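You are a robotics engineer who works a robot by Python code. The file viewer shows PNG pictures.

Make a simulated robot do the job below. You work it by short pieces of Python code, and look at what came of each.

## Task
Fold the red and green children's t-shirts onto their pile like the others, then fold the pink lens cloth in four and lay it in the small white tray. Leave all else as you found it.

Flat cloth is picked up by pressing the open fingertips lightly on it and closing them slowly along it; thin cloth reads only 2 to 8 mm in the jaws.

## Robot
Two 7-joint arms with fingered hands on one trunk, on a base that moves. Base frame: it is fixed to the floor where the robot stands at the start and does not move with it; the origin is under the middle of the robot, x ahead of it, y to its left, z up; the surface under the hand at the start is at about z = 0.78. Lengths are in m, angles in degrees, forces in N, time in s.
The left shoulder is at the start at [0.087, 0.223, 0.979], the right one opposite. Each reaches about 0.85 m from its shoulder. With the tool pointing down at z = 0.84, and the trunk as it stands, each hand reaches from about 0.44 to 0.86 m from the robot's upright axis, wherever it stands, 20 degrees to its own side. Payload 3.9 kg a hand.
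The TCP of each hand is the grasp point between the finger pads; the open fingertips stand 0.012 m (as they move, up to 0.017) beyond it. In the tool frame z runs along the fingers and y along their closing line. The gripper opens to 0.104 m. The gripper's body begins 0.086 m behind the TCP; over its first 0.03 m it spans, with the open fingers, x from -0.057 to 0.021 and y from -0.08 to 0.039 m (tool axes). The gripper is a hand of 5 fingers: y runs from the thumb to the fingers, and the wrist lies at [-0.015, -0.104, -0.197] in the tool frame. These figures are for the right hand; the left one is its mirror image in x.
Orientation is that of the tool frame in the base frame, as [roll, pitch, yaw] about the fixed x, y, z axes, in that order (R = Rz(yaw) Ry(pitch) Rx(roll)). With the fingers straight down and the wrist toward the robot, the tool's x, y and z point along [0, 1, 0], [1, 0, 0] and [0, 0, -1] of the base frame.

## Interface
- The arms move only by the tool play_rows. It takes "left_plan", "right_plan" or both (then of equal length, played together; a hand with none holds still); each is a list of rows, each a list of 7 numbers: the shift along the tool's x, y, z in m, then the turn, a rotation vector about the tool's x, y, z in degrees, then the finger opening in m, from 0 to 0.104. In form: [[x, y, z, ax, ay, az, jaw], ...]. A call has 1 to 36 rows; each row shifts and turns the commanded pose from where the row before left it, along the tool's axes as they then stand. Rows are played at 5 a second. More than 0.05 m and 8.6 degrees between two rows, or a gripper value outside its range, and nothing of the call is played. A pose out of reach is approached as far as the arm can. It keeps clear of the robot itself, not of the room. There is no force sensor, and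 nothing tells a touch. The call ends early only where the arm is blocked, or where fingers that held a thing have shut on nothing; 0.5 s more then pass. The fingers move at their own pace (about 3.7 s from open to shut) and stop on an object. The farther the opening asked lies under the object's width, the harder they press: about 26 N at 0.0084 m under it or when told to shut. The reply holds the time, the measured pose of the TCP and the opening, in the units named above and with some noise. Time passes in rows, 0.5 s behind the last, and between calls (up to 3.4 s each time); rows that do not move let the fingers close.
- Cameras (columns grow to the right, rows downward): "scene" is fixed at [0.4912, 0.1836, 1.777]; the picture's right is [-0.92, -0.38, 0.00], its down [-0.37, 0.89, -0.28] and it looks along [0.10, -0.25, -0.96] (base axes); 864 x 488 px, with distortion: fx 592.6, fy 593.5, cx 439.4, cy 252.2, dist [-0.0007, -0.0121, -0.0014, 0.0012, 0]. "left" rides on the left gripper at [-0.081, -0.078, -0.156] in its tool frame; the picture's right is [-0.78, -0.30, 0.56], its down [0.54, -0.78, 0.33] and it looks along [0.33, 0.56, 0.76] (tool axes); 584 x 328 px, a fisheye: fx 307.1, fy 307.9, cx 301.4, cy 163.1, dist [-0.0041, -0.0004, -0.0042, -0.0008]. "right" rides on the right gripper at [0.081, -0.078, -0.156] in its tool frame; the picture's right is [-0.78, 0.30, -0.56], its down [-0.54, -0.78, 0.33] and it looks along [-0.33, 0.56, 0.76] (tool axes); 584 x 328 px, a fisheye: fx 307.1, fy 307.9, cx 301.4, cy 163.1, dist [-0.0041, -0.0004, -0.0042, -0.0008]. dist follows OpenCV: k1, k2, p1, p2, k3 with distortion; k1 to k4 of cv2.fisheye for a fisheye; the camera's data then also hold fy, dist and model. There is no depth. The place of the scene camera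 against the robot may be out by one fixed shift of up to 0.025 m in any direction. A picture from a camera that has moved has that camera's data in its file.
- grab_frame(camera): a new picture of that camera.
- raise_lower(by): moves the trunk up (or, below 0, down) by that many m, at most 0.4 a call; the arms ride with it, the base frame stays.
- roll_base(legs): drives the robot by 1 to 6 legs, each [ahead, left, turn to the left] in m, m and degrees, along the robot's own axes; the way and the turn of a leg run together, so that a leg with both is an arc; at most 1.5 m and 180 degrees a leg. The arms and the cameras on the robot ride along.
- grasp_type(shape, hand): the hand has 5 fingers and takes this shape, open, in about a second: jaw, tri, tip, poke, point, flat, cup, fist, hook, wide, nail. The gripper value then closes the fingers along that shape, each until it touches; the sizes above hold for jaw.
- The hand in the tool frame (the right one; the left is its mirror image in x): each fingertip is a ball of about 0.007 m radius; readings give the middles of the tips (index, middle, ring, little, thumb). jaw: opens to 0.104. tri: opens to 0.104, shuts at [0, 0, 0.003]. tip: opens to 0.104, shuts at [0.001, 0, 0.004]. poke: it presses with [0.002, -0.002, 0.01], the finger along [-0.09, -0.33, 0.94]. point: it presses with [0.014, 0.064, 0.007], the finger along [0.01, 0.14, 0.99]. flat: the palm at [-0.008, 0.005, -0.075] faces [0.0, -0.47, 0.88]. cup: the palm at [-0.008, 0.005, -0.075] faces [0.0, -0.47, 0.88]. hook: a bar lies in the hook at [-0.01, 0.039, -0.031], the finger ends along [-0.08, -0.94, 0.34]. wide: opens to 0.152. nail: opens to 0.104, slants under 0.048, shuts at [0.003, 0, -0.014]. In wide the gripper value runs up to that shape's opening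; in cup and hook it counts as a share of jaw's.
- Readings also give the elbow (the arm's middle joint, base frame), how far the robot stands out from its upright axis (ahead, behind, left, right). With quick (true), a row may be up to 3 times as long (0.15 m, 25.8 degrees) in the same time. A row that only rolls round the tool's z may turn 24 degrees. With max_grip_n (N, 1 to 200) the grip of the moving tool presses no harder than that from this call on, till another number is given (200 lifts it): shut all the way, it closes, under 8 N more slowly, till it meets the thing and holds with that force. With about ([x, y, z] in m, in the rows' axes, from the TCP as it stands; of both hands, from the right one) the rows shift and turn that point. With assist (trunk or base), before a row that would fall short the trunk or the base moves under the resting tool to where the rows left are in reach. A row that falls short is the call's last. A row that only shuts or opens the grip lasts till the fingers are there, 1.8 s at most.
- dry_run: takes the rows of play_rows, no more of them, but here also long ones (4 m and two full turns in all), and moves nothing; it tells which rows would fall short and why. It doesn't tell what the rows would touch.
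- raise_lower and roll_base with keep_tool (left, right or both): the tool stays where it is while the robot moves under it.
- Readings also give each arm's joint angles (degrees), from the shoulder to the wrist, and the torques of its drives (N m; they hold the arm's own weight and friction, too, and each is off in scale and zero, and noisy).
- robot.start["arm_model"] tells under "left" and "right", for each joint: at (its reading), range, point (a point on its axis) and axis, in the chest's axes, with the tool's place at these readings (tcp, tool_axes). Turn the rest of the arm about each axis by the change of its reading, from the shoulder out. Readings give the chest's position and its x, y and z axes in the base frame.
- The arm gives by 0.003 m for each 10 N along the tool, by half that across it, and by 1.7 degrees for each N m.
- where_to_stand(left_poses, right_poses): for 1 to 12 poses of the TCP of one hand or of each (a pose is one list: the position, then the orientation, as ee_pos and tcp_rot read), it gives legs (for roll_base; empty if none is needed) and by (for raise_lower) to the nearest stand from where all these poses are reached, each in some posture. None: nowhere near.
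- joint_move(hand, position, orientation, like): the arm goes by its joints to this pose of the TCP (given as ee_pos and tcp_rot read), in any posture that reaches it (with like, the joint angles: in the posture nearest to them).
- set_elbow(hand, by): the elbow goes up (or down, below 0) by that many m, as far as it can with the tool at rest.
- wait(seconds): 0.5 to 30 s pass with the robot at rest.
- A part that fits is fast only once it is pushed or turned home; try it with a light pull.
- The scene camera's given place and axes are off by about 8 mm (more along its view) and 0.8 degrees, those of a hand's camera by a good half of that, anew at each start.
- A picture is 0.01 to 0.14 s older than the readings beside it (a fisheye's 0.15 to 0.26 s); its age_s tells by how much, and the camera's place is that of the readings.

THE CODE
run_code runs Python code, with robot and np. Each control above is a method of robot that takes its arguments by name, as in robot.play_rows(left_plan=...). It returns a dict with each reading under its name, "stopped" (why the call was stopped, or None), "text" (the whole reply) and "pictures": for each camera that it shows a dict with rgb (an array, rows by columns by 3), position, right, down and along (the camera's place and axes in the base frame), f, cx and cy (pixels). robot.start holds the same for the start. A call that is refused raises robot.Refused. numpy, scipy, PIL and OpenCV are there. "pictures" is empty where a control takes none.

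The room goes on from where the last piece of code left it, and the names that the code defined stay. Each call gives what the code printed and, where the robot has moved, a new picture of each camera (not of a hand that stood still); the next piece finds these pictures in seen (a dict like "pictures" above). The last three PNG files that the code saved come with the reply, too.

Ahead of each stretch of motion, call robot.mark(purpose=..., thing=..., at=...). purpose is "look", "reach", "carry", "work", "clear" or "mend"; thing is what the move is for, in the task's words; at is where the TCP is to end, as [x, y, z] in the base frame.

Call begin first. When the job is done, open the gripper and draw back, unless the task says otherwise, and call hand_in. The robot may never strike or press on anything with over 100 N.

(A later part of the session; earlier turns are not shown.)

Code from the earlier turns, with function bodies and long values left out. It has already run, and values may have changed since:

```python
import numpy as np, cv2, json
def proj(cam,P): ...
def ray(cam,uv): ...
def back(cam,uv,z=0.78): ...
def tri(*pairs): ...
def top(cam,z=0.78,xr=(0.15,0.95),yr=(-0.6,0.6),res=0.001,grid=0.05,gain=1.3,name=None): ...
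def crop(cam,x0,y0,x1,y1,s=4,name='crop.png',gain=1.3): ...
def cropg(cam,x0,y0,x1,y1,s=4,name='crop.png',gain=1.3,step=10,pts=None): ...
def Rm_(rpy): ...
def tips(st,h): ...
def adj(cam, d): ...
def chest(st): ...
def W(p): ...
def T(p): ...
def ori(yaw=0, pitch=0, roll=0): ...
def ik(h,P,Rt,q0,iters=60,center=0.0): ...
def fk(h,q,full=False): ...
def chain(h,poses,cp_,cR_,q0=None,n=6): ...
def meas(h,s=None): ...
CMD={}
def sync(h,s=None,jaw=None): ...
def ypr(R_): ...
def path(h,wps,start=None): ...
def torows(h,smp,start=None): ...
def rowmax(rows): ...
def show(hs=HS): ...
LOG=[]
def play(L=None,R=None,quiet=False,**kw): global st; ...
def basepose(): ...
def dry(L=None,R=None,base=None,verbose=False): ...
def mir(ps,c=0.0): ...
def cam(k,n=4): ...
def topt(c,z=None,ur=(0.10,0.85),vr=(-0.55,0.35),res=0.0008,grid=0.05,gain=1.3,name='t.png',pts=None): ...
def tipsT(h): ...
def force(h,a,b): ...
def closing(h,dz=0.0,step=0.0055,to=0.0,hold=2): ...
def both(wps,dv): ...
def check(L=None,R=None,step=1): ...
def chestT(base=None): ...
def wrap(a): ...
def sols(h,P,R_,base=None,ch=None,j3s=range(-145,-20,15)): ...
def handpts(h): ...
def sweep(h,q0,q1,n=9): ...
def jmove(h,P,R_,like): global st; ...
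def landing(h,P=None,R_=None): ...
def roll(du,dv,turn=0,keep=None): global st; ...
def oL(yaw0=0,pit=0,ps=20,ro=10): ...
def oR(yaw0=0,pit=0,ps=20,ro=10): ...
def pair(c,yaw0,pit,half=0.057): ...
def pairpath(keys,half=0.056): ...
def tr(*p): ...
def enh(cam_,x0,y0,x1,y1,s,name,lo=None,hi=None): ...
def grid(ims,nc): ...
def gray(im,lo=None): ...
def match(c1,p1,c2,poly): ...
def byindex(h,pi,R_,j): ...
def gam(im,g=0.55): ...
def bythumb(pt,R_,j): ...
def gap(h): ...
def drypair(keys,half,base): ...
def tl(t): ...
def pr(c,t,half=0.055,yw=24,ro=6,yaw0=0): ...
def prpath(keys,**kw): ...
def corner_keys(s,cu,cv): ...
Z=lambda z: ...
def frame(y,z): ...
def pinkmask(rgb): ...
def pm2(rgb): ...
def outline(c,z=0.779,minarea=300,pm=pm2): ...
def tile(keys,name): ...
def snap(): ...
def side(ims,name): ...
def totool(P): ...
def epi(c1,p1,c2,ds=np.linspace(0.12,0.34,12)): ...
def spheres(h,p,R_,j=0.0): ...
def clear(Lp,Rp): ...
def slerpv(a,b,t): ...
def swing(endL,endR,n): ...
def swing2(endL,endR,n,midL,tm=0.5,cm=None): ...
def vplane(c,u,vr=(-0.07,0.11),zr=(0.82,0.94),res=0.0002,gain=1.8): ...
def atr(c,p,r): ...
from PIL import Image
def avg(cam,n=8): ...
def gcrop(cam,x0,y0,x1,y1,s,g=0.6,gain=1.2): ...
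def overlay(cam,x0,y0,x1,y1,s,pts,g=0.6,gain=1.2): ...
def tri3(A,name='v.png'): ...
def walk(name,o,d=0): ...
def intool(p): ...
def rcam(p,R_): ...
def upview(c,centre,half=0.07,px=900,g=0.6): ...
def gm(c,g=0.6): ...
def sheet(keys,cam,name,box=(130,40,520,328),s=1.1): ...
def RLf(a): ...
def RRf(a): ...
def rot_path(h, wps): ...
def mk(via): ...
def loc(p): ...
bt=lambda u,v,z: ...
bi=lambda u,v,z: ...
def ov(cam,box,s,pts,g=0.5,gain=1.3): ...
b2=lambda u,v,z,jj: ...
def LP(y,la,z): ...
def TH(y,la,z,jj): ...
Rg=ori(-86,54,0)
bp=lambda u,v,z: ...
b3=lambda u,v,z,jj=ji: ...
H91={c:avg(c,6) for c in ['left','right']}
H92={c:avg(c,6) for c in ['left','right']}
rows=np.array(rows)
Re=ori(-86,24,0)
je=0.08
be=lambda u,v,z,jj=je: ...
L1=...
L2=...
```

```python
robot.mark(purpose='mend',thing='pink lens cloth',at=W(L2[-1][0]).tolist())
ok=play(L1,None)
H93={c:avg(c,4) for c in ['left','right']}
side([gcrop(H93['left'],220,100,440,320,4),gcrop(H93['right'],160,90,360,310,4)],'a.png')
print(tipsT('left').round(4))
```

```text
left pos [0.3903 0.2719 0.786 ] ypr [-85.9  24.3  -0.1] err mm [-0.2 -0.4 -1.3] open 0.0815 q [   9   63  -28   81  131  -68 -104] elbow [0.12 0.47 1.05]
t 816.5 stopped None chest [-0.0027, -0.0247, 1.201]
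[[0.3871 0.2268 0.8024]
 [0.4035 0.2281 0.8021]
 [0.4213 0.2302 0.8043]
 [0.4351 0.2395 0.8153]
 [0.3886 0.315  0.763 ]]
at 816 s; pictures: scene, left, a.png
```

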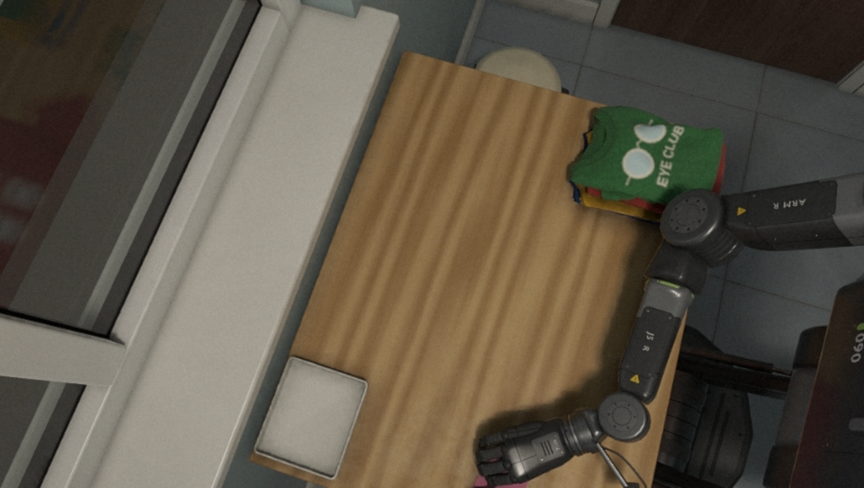

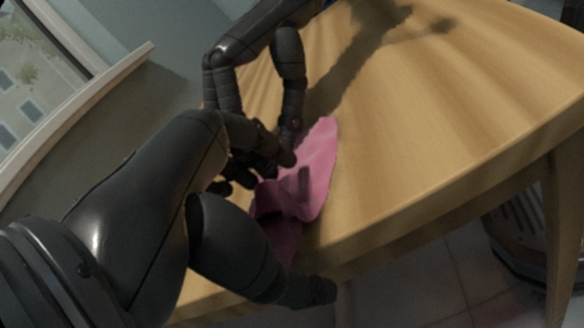

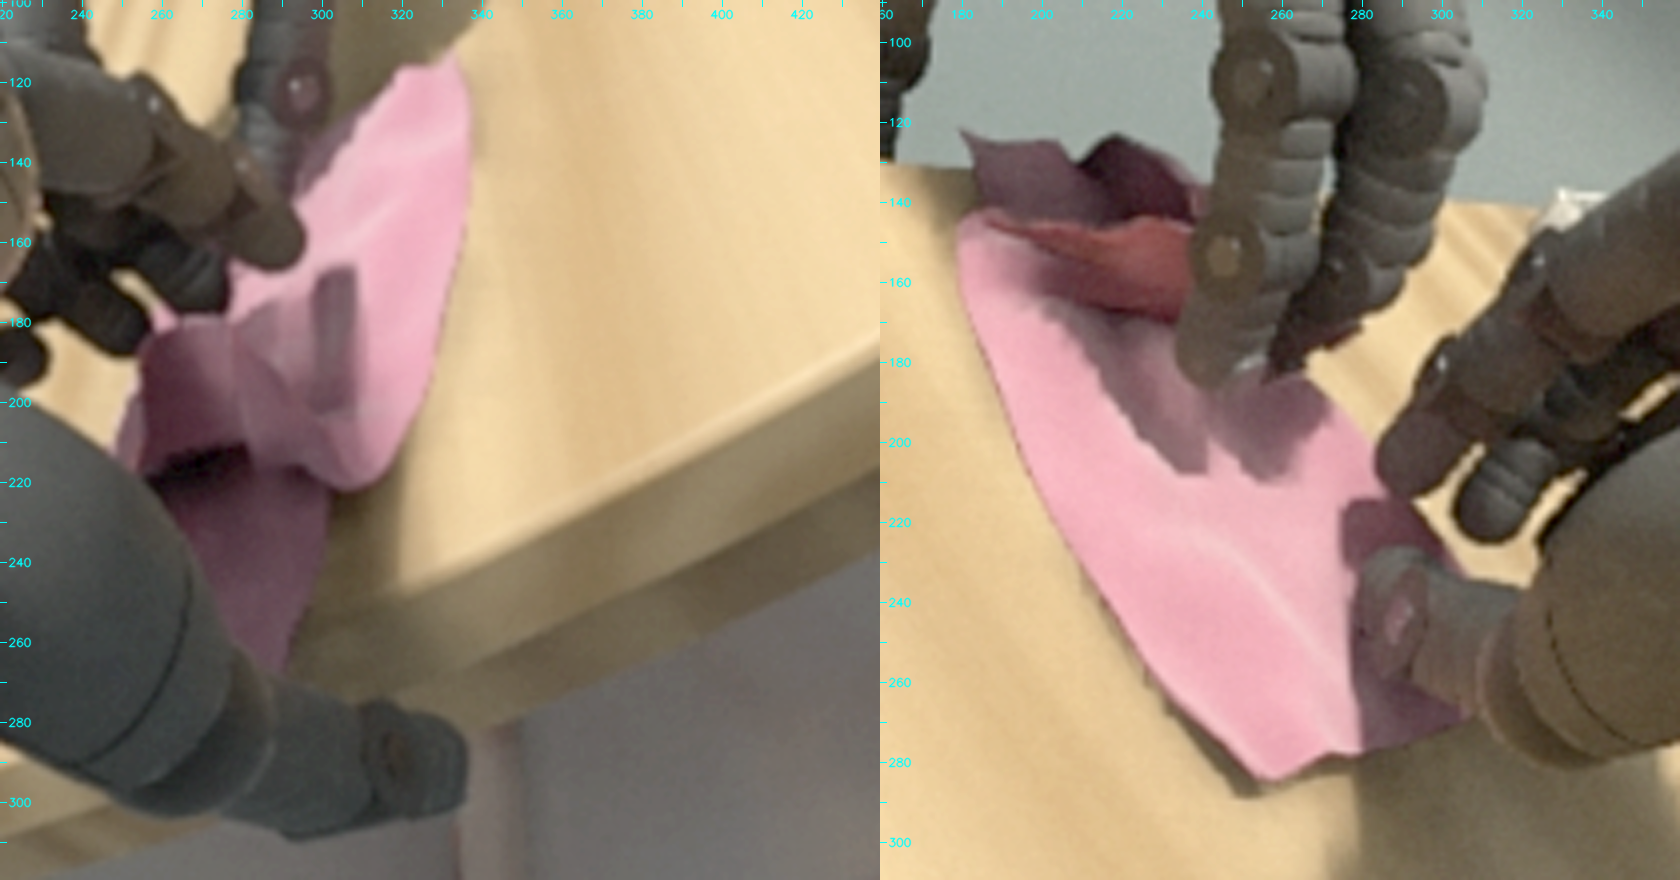

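```python
L2=path('left',[(3,be(0.388,0.228,0.7925),None,None),(5,be(0.388,0.250,0.7915,0.07),None,0.07),(9,be(0.388,0.288,0.7905,0.045),None,0.045)])
ok=play(L2,None)
H94={c:avg(c,6) for c in ['left','right']}
side([gcrop(H94['left'],220,80,440,300,4),gcrop(H94['right'],150,90,350,310,4)],'a.png')
im=topt(gm(H94['right']),0.786,(0.33,0.48),(0.15,0.32),0.0002,0.01,1.2,'b.png')
print(tipsT('left').round(4))
```

```text
left pos [0.3913 0.3168 0.7799] ypr [-85.9  24.3  -0.1] err mm [-0.3 -0.6 -2.1] open 0.0454 q [  10   63  -28   72  133  -75 -109] elbow [0.12 0.47 1.05]
t 820.4 stopped None chest [-0.0028, -0.0246, 1.2007]
[[0.3866 0.2874 0.7888]
 [0.4043 0.2878 0.7892]
 [0.4215 0.2917 0.7926]
 [0.4359 0.2965 0.8038]
 [0.3904 0.3418 0.7658]]
at 820 s; pictures: scene, left, a.png, b.png
```

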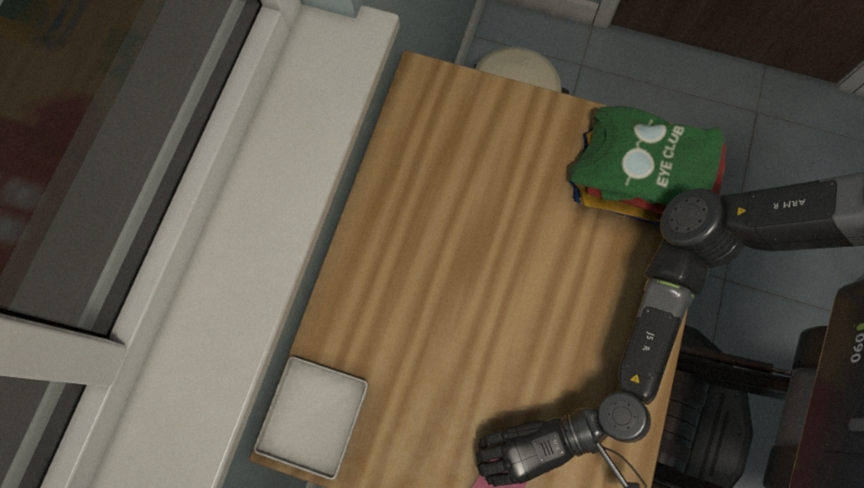

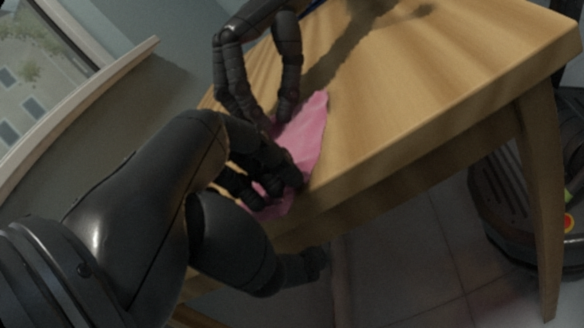

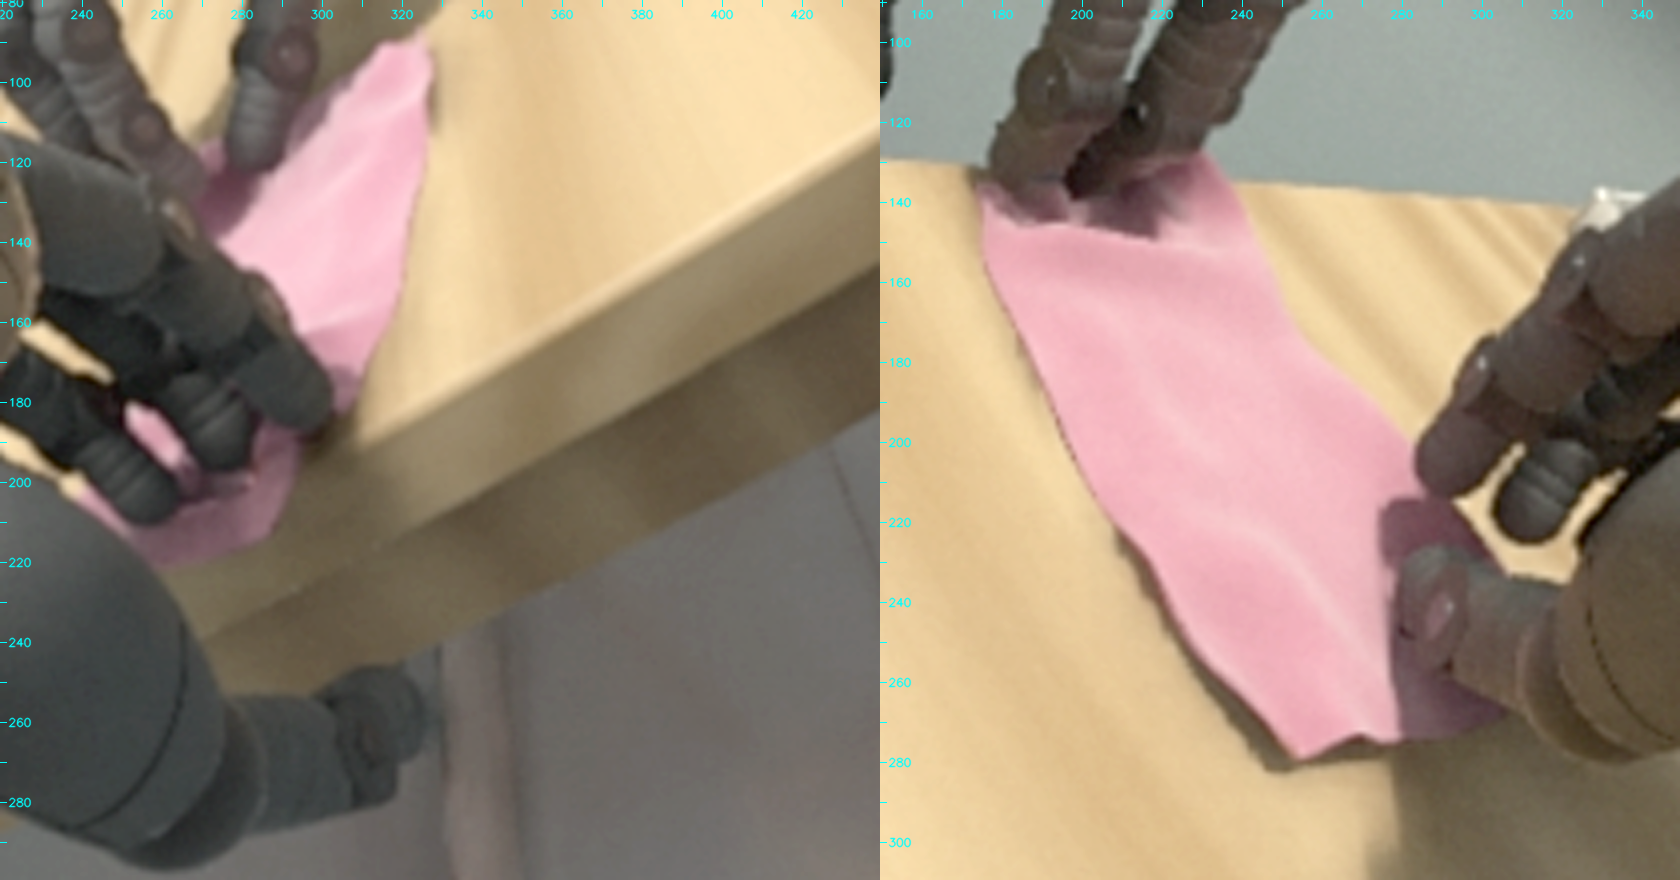

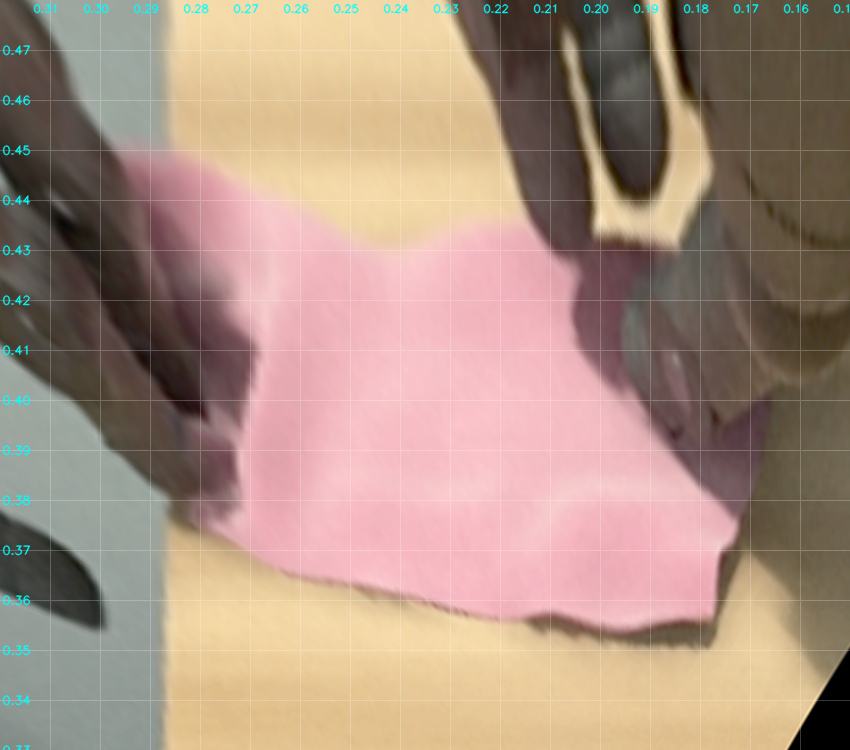

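```python
print(ypr(Rg))
L=path('left',[(3,be(0.388,0.289,0.803,0.045),None,0.045),(7,b2(0.408,0.322,0.766,0.045),Rg,0.045)])
print(clear(L,[CMD['right']])); 
for p in L: print((p[0]+p[1]@np.array([0,-(p[2]/2+0.0075),0.003])).round(3),(p[0]+p[1]@np.array([-0.0056,(p[2]/2+0.0075),0.004])).round(3))
if check(L,None):
    robot.mark(purpose='reach',thing='pink lens cloth',at=W(L[-1][0]).tolist())
    ok=play(L,None)
    H95={c:avg(c,6) for c in ['left','right']}
    side([gcrop(H95['left'],240,100,440,300,4),gcrop(H95['right'],150,90,350,310,4)],'a.png')
    im=topt(gm(H95['right']),0.786,(0.33,0.48),(0.15,0.32),0.0002,0.01,1.2,'b.png')
    print(tipsT('left').round(4))
```

```text
[-86.  54.   0.]
[(69, 131), (69, 131), (70, 131), (71, 130), (73, 128), (73, 126), (72, 123), (71, 121), (70, 119), (70, 118)]
[0.39  0.344 0.771] [0.388 0.288 0.794]
[0.39  0.344 0.776] [0.388 0.289 0.799]
[0.39  0.344 0.78 ] [0.388 0.289 0.803]
[0.391 0.342 0.778] [0.389 0.289 0.805]
[0.394 0.339 0.776] [0.392 0.288 0.807]
[0.397 0.336 0.774] [0.395 0.287 0.809]
[0.401 0.332 0.772] [0.398 0.286 0.811]
[0.404 0.328 0.77 ] [0.401 0.285 0.812]
[0.406 0.325 0.769] [0.404 0.285 0.814]
[0.408 0.322 0.767] [0.405 0.286 0.815]
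dry: every row is in reach
left pos [0.4096 0.3062 0.7914] ypr [-85.8  54.4  -0.1] err mm [ 0.6 -0.7 -2.1] open 0.0444 q [  24   44  -26   33  142 -108 -122] elbow [0.18 0.4  0.99]
t 822.8 stopped None chest [-0.0022, -0.0249, 1.2007]
[[0.4051 0.2862 0.8124]
 [0.4226 0.286  0.8131]
 [0.4392 0.2911 0.816 ]
 [0.4532 0.3011 0.8238]
 [0.4076 0.3214 0.7652]]
at 823 s; pictures: scene, left, a.png, b.png
```

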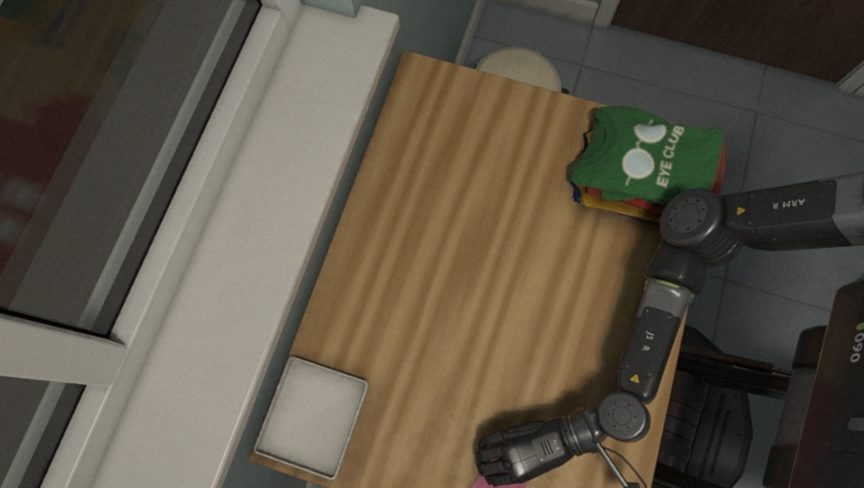

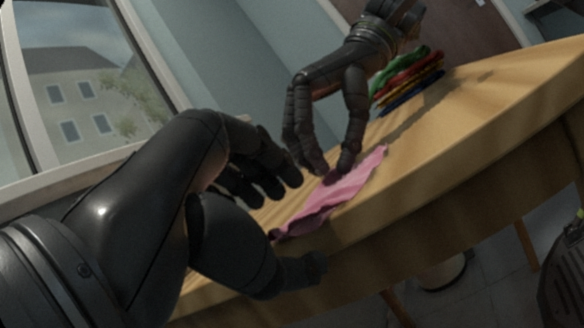

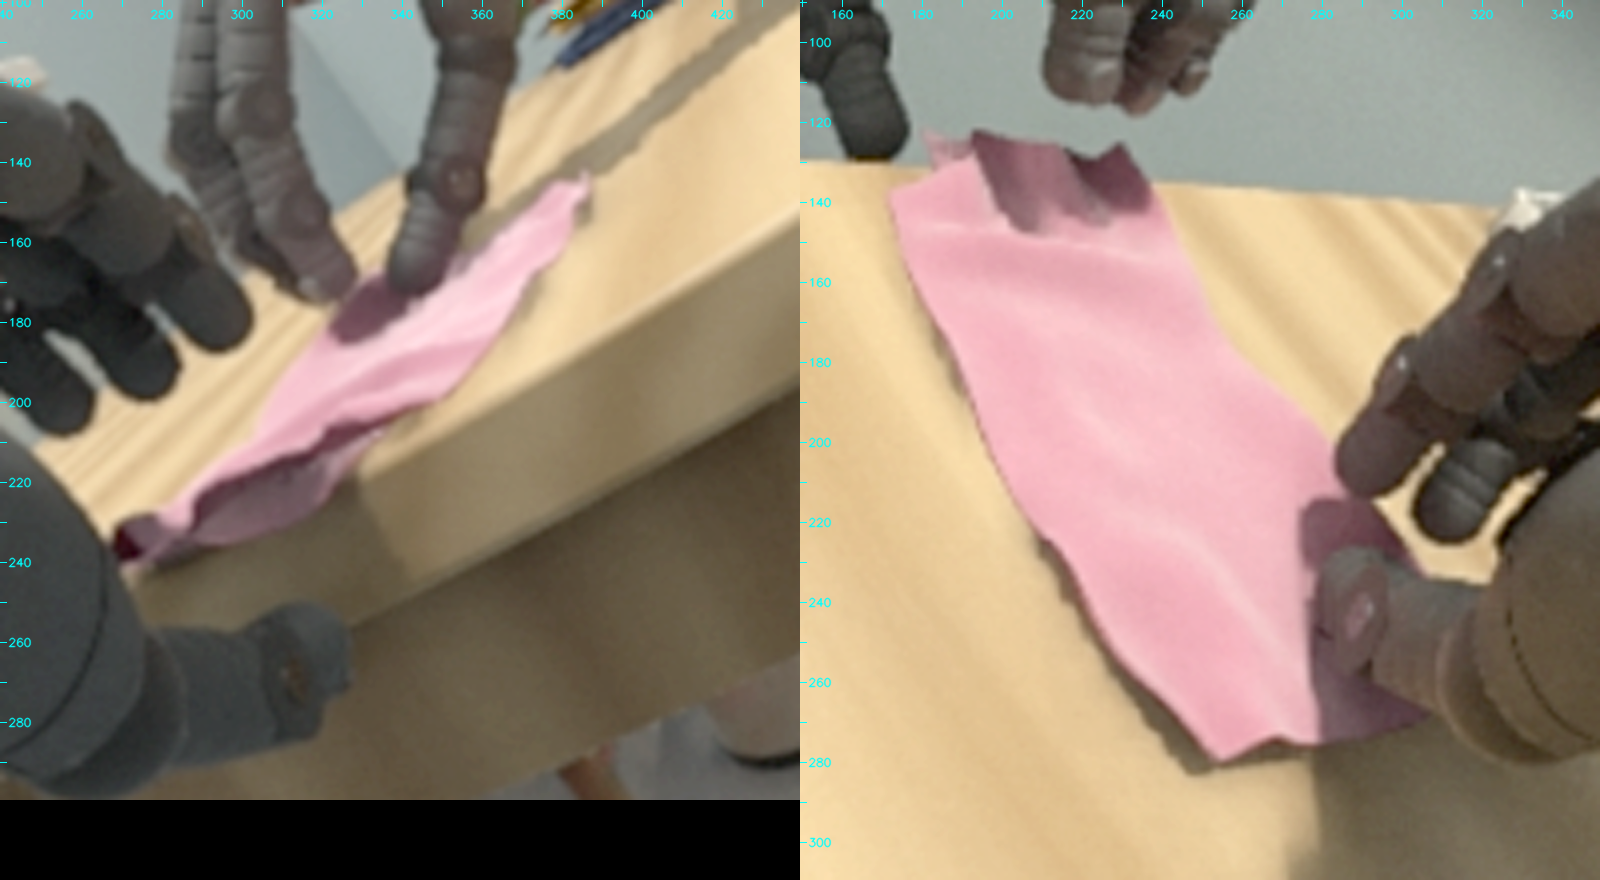

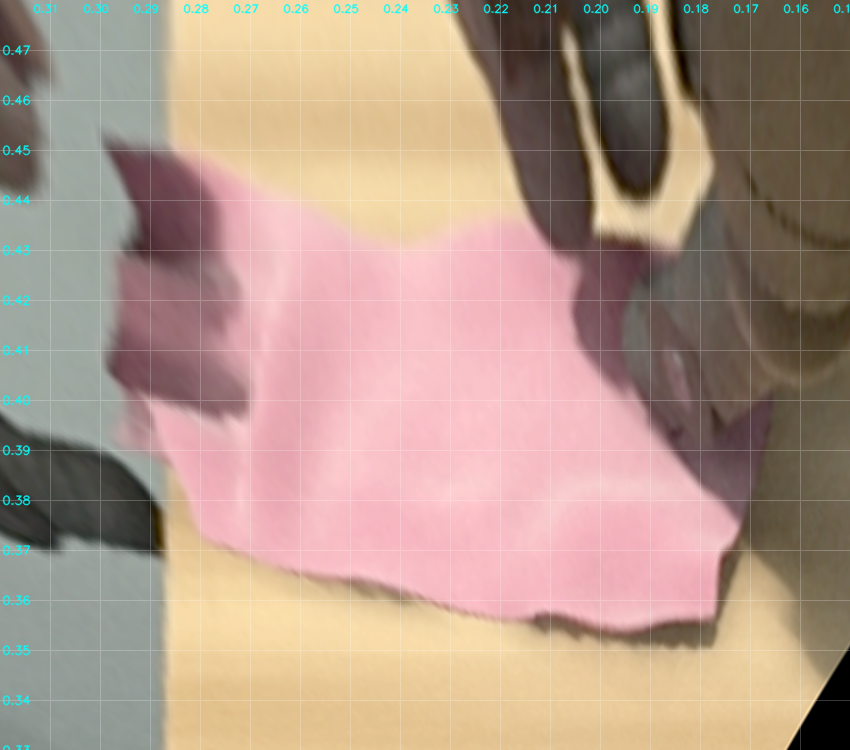

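```python
A=avg('left',16); B=avg('right',12); H95={'left':A,'right':B}
side([gcrop(A,262,170,372,250,10,0.5,1.3),gcrop(B,165,110,245,190,8,0.5,1.3)],'a.png')
im=upview(A,[0.405,0.29,0.786],0.06,1000); Image.fromarray(im).save('b.png')
tr((A,(343,199)),(B,(171,137)))
tr((A,(316,225)),(B,(181,122)))
tr((A,(322,207)),(B,(193,122)))
tr((A,(268,229)),(B,(229,125)))
tr((A,(385,143)),(B,(255,279)))
```

```text
view dir [ 0.44 -0.88 -0.16] right [-0.9  -0.44  0.  ]
[0.3837 0.2883 0.7833] [[6.5, 2.7], [5.0, -4.3]]
[0.4029 0.3055 0.7823] [[3.7, 1.9], [2.5, -2.3]]
[0.3995 0.2933 0.7902] [[0.3, 0.2], [0.2, -0.2]]
[0.4428 0.2939 0.7933] [[3.7, 2.5], [2.5, -2.9]]
[0.3585 0.1773 0.7898] [[3.5, 1.0], [5.5, -4.6]]
at 823 s; pictures: a.png, b.png
```

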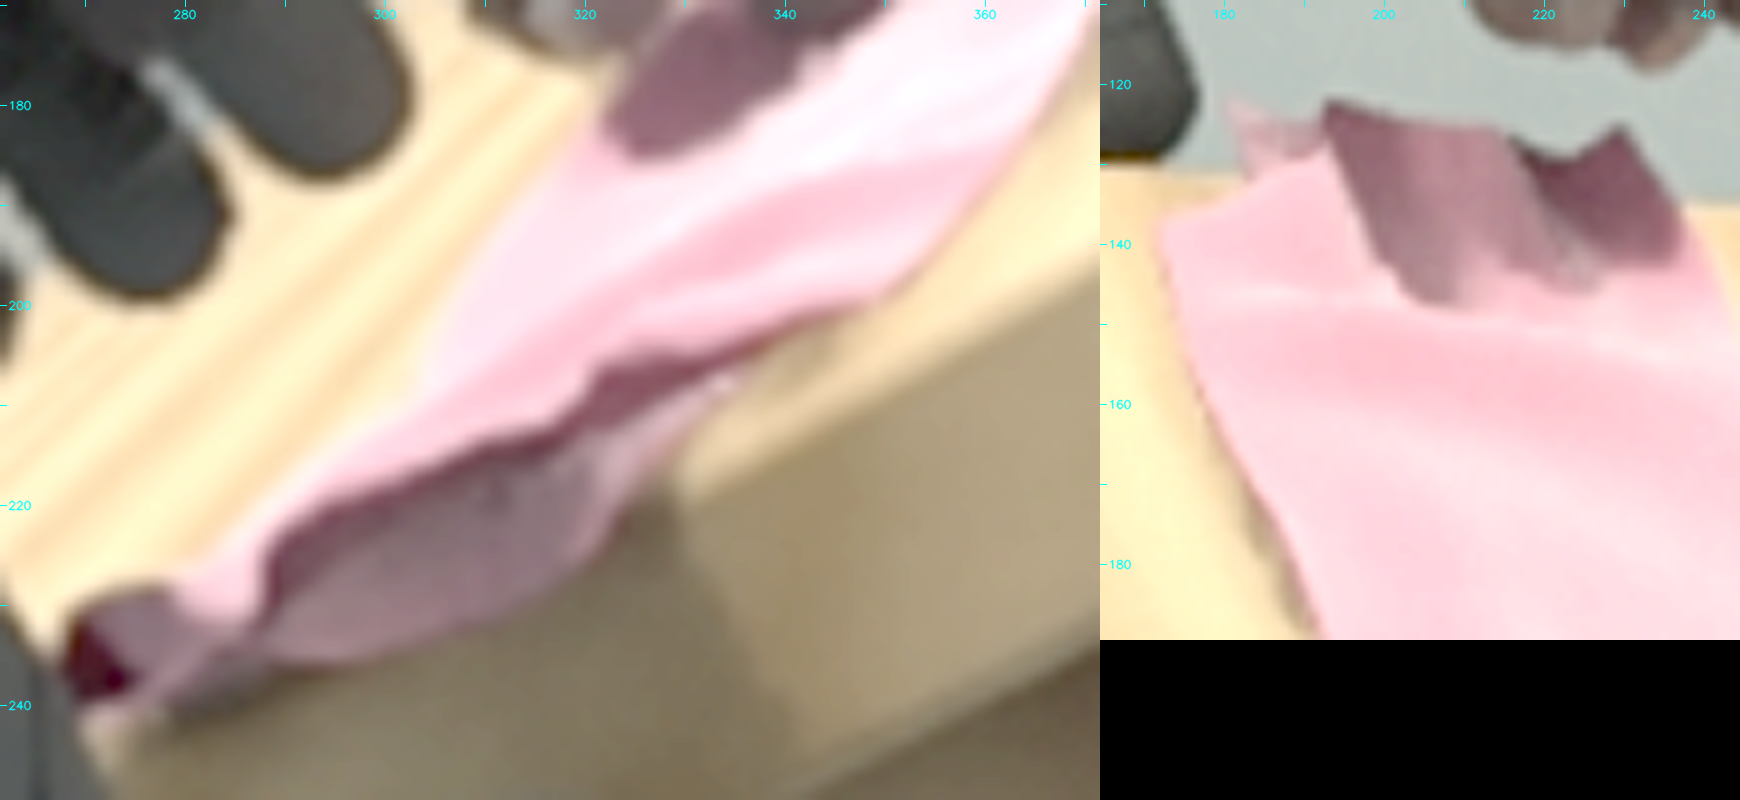

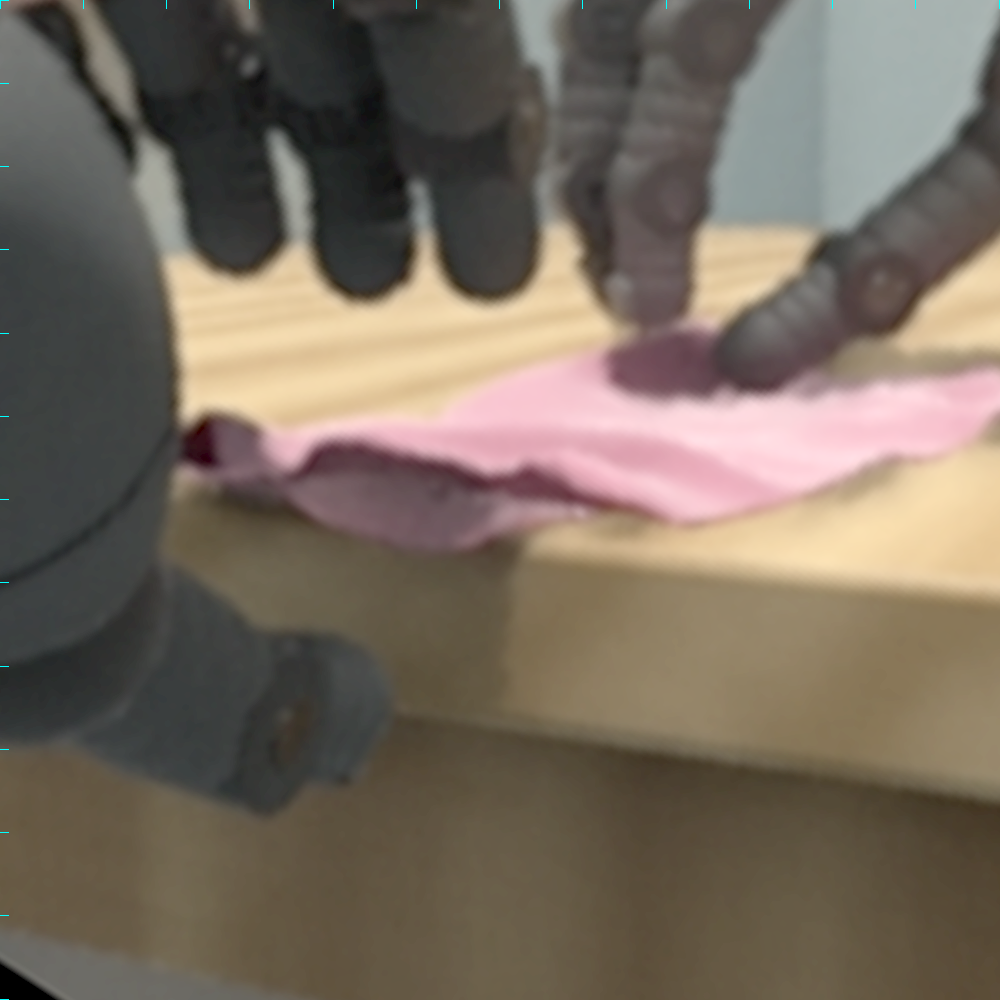

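```python
def enh(c,box,s,lo=2,hi=99.5):
    x0,y0,x1,y1=box; im=c['rgb'][y0:y1,x0:x1].astype(np.float32)
    g=im.sum(2); m=(im[...,0]>im[...,1]*1.3)&(im[...,2]>im[...,1]*0.95)&(g>np.percentile(g,40))
    a,b=np.percentile(g[m],[lo,hi]); o=((g-a)/(b-a)).clip(0,1)
    o=cv2.resize(o,None,fx=s,fy=s,interpolation=cv2.INTER_CUBIC).clip(0,1)
    return (np.dstack([o]*3)*255).astype(np.uint8)
B=avg('right',30)
side([enh(B,(165,115,315,290),5),gcrop(B,195,200,315,290,8,0.7,1.2)],'a.png')
side([gcrop(H94['left'],270,80,340,190,8,0.8,1.2),gcrop(H91['left'],340,165,410,275,8,0.8,1.2),gcrop(H95['left'],335,130,400,210,8,0.8,1.2)],'b.png')
```

```text
at 823 s; pictures: a.png, b.png
```

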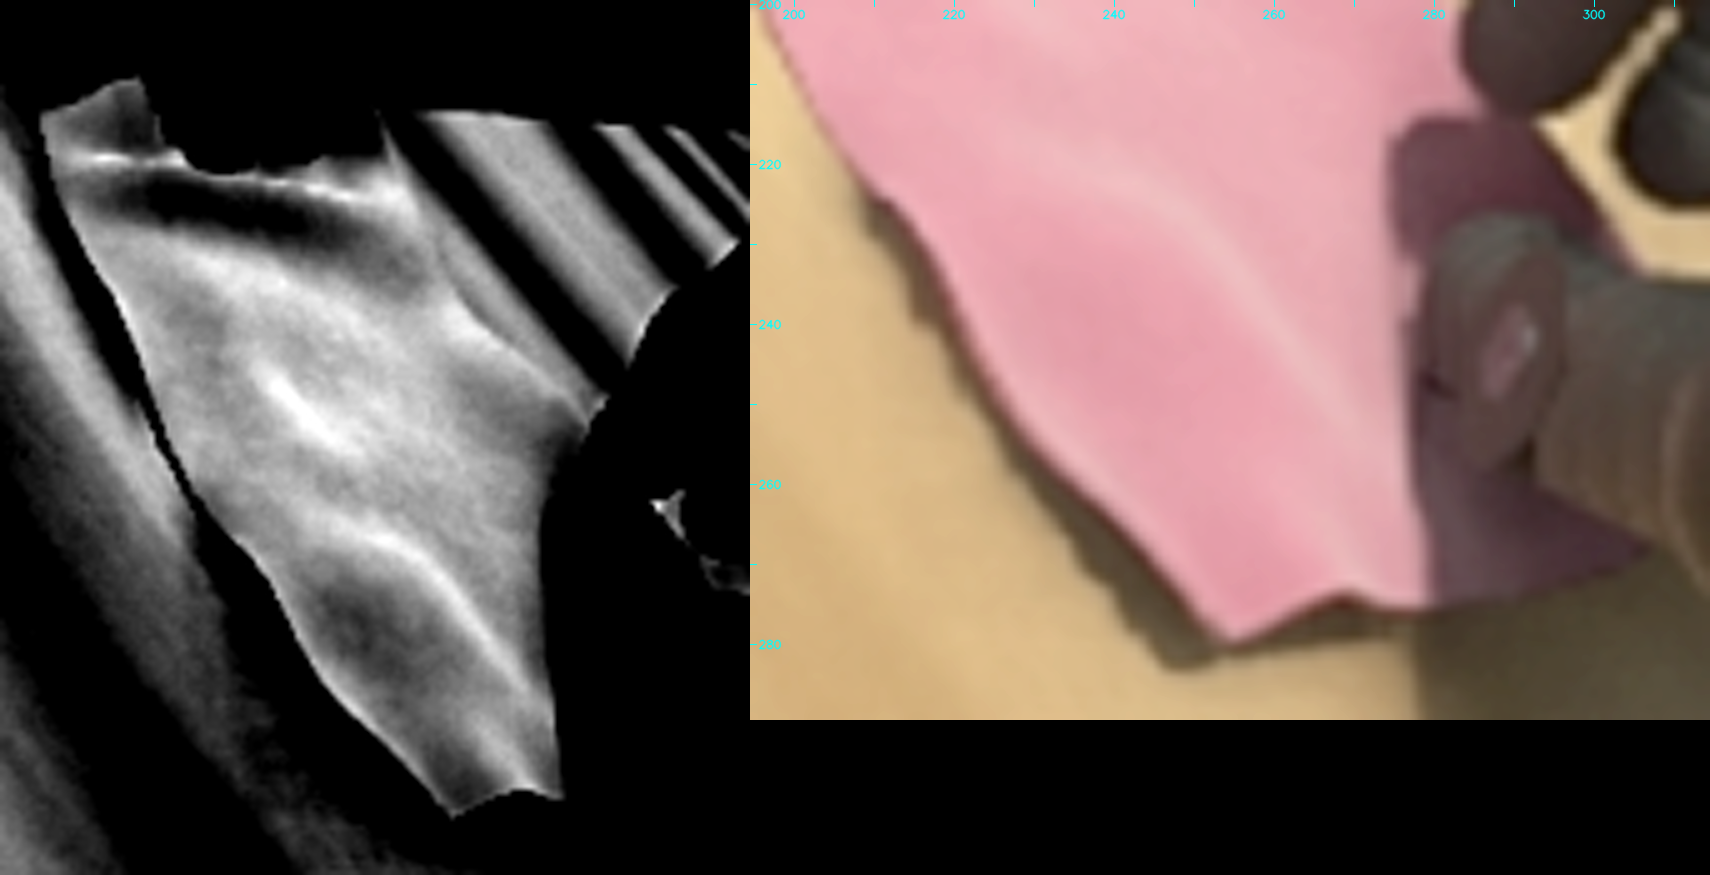

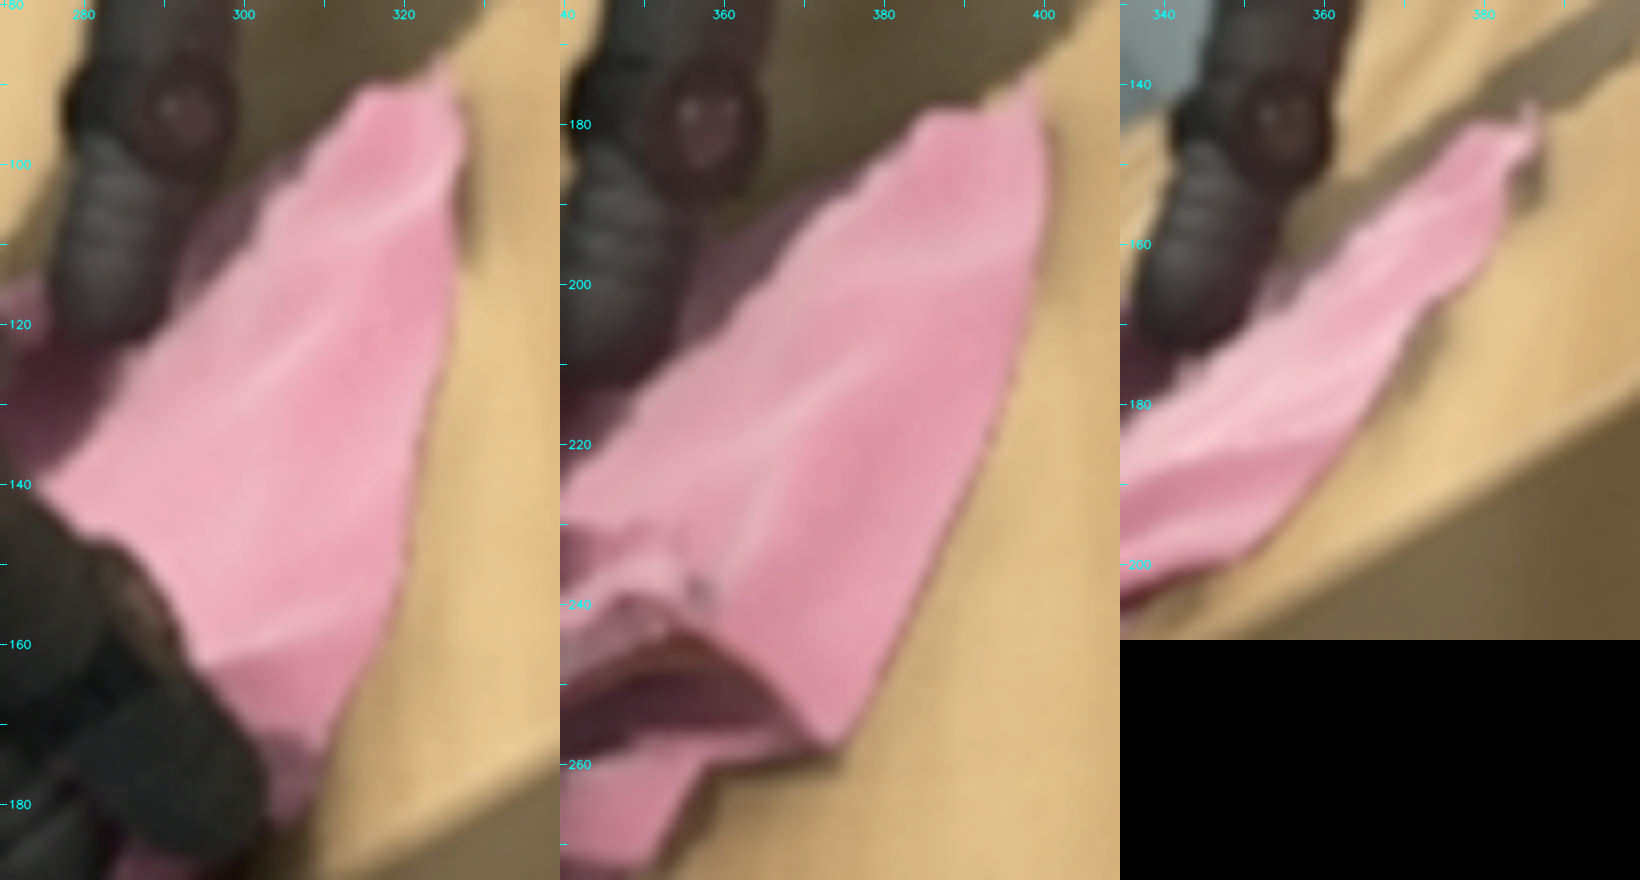

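```python
def two(h,th,ix,yaw,roll=0):
    """pose with thumb tip at th and the fingers' line at ix (u distance, z)"""
    th=np.array(th,float); d,zi=ix
    dz=zi-th[2]; s=np.hypot(d,dz); pit=np.degrees(np.arctan2(dz,d))+np.degrees(np.arcsin(0.001/s))
    R_=ori(yaw,pit,roll); jj=s-0.0145
    return bythumb(th,R_,jj),R_,jj
for yaw in (-8,0,10,20):
    p,R_,jj=two('right',[0.371,0.235,0.80],(0.053,0.803),yaw)
    Rr=path('right',[(3,bp(0.402,0.1835,0.80),None,None),(10,p,R_,jj)])
    print(yaw,p.round(3),round(jj,3),min(c[0] for c in clear([CMD['left']],Rr))); check(None,Rr)
im=topt(gm(H94['left'],0.6),0.783,(0.33,0.48),(0.15,0.32),0.0002,0.01,1.2,None)
im2=topt(gm(B,0.6),0.782,(0.33,0.48),(0.15,0.32),0.0002,0.01,1.2,None)
side([im,im2],'b.png')
```

```text
-8 [0.397 0.231 0.805] 0.039 39
dry: right hand would fall short: row 9, 10, 11, 12, 13 (row 9: the arm would meet the robot's body; short by 0.006 m and 5.0 degrees; no clear posture reaches the last pose from here; it does with the base 0.0 m ahead and 0.1 to the left; it does with the tool tur
0 [0.397 0.235 0.805] 0.039 32
dry: right hand would fall short: row 9, 10, 11, 12 (row 9: the arm would meet the robot's body; short by 0.006 m and 4.0 degrees; no clear posture reaches the last pose from here; it does with the base 0.0 m ahead and 0.1 to the left; it does with the tool turned 
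10 [0.397 0.24  0.805] 0.039 23
dry: right hand would fall short: row 10, 11, 12, 13 (row 10: the arm would meet the robot's body; short by 0.006 m and 3.0 degrees; no clear posture reaches the last pose from here; it does with the base 0.071 m ahead and 0.071 to the left; it does with the tool t
20 [0.396 0.244 0.805] 0.039 12
dry: right hand would fall short: row 11, 12, 13 (row 11: the arm would meet the robot's body; short by 0.006 m and 3.0 degrees; no clear posture reaches the last pose from here; it does with the base 0.071 m ahead and 0.071 to the left; it does with the tool turne
at 823 s; pictures: scene, b.png
```

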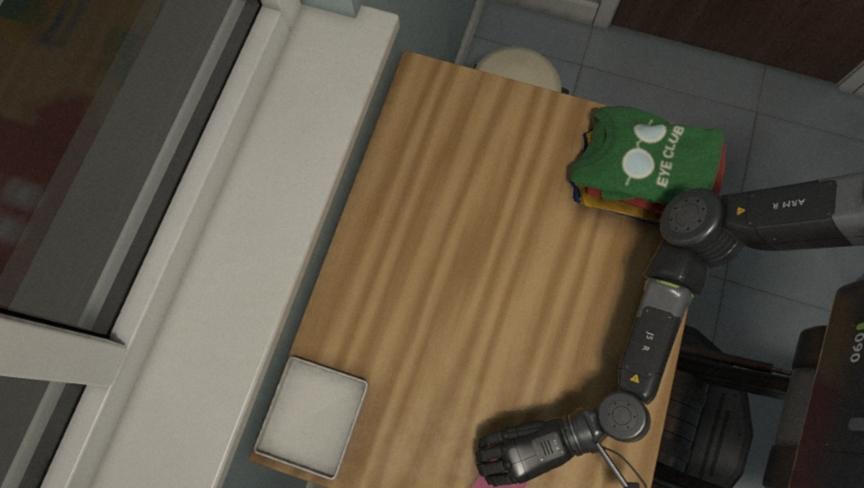

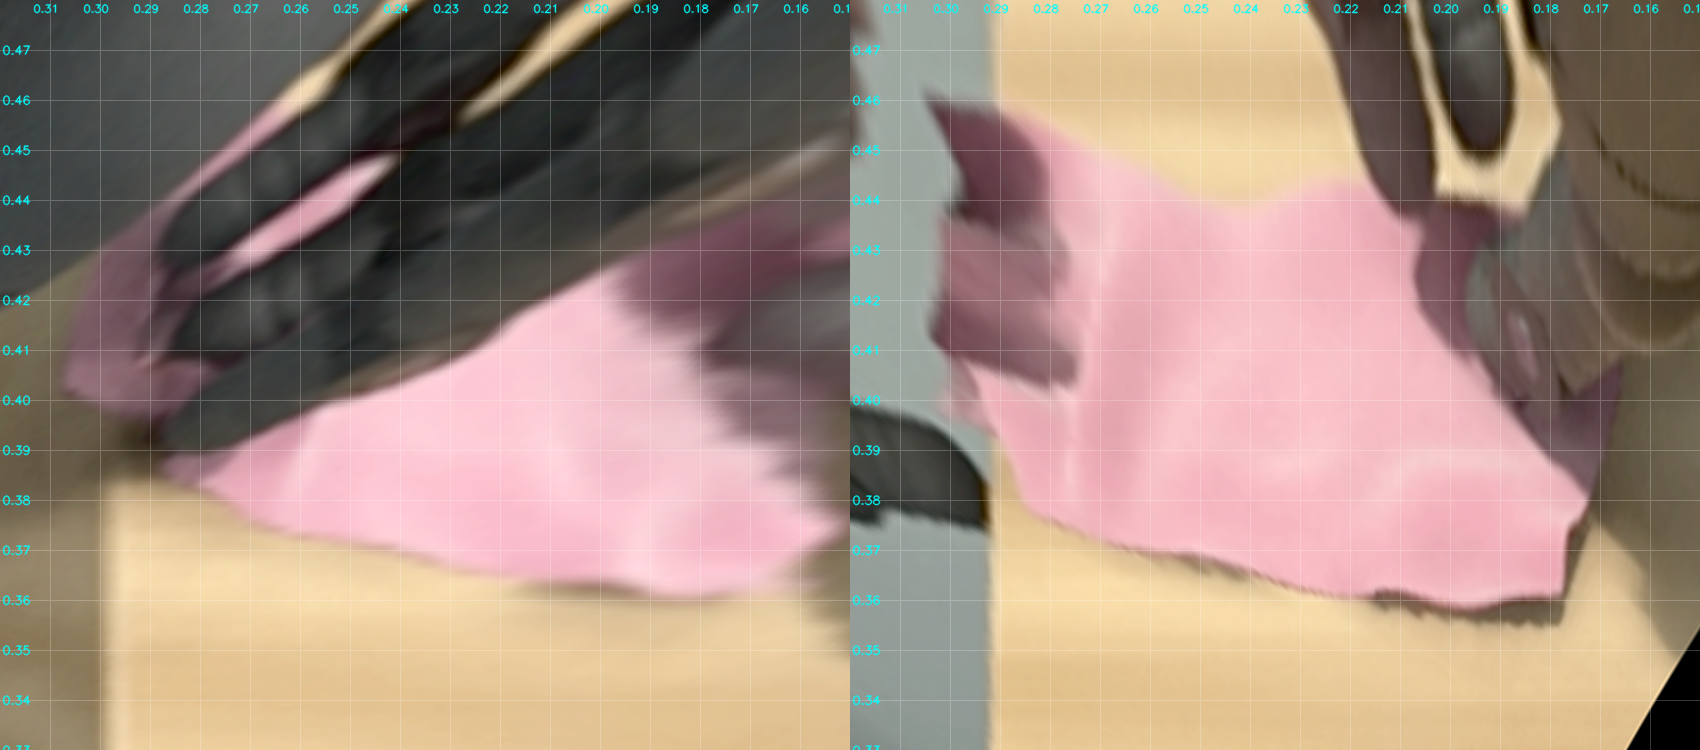

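```python
for yaw in (-8,-20):
    p,R_,jj=two('left',[0.371,0.232,0.80],(0.053,0.803),yaw)
    Ll=path('left',[(4,b2(0.408,0.325,0.81,0.045),None,None),(7,[0.41,0.285,0.85],ori(-56,34,-3),None),(11,p+[0,0,0.01],R_,jj),(3,p-[0,0,0.014],None,None)])
    print(yaw,p.round(3),round(jj,3),rowmax(torows('left',Ll))); check(Ll,None)
```

```text
-8 [0.397 0.228 0.805] 0.039 (np.float64(0.0138), np.float64(5.1))
dry: left hand would fall short: row 20, 21, 22 (row 20: joint 3, 5 at its end (1 is at the shoulder); short by 0.004 m and 4.0 degrees; another posture of the arm reaches the last pose; with assist the robot looks for a place from which the rows are in reach)
-20 [0.396 0.223 0.805] 0.039 (np.float64(0.0138), np.float64(5.1))
dry: every row is in reach
at 823 s; pictures: scene
```

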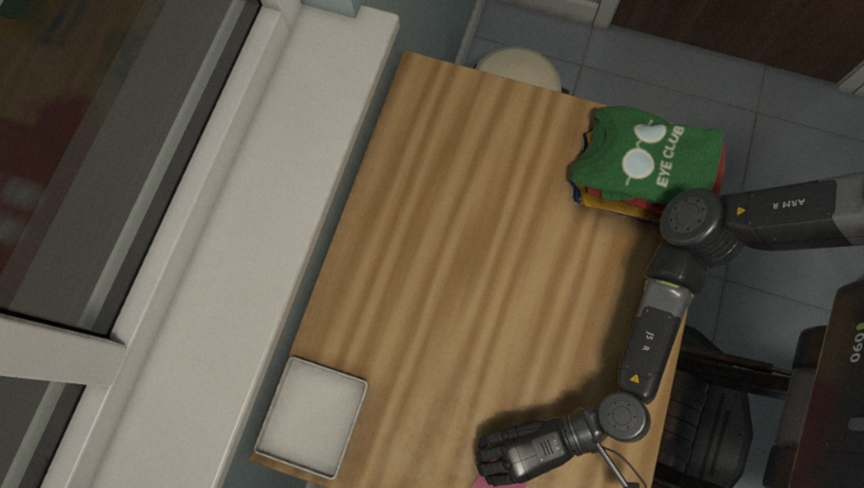

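```python
YW=-15; RW=-4
p,R_,jj=two('left',[0.372,0.236,0.80],(0.049,0.802),YW,RW)
print(p,ypr(R_),jj, [ (p+R_@np.array([x,jj/2+0.007,z])).round(4) for x,z in ((-0.006,0.004),(0.011,0.004),(0.028,0))])
Ll=path('left',[(4,b2(0.408,0.327,0.806,0.045),None,None),(7,[0.41,0.29,0.845],ori(-56,34,-3),None),(10,p+[0,0.004,0.014],R_,jj),(3,p,None,None)])
Rr=path('right',[(3,bp(0.403,0.182,0.803),None,None),(11,[0.455,0.095,0.825],ori(72,42,0),0.02)])
print(min(c[0] for c in clear(Ll,Rr))); check(Ll,Rr)
```

```text
[0.39578581 0.22995224 0.80449807] [-15.    3.5  -4. ] 0.03454079934095692 [array([0.4178, 0.2177, 0.8024]), array([0.4222, 0.234 , 0.8012]), array([0.4264, 0.2508, 0.804 ])]
71
dry: left hand would fall short: row 20, 21 (row 20: joint 3, 5 at its end (1 is at the shoulder); short by 0.004 m and 4.0 degrees; another posture of the arm reaches the last pose; with assist the robot looks for a place from which the rows are in reach)
at 823 s; pictures: scene
```

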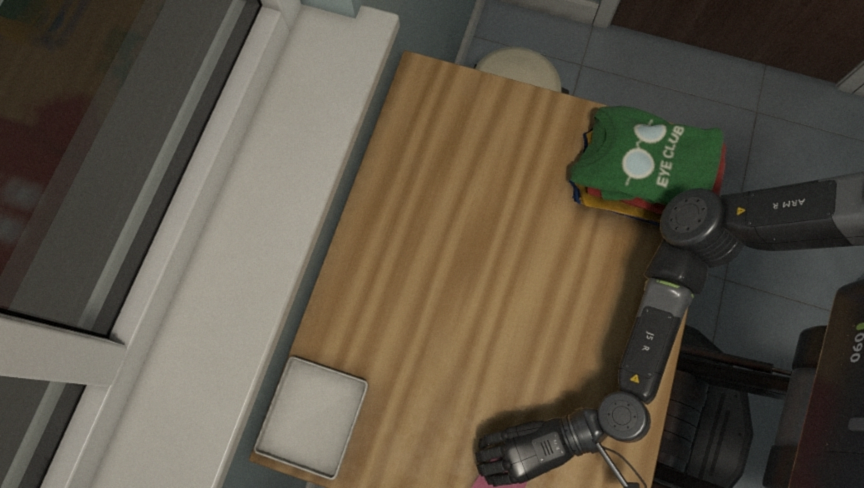

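```python
for YW,RW,n in ((-15,-4,13),(-18,-4,12),(-20,-4,12),(-18,-2,12)):
    p,R_,jj=two('left',[0.372,0.237,0.80],(0.049,0.802),YW,RW)
    Ll=path('left',[(4,b2(0.408,0.327,0.802,0.045),None,None),(7,[0.41,0.285,0.832],ori(-56,30,-3),None),(n,p,R_,jj)])
    print(YW,RW,n); check(Ll,None)
    print(min((q[0]+q[1]@np.array([0,-(q[2]/2+0.0075),0.003]))[2] for q in Ll[4:]))
```

```text
-15 -4 13
dry: every row is in reach
0.7999999999999999
-18 -4 12
dry: every row is in reach
0.7999999999999999
-20 -4 12
dry: every row is in reach
0.7999999999999999
-18 -2 12
dry: every row is in reach
0.7999999999999999
at 823 s; pictures: scene
```

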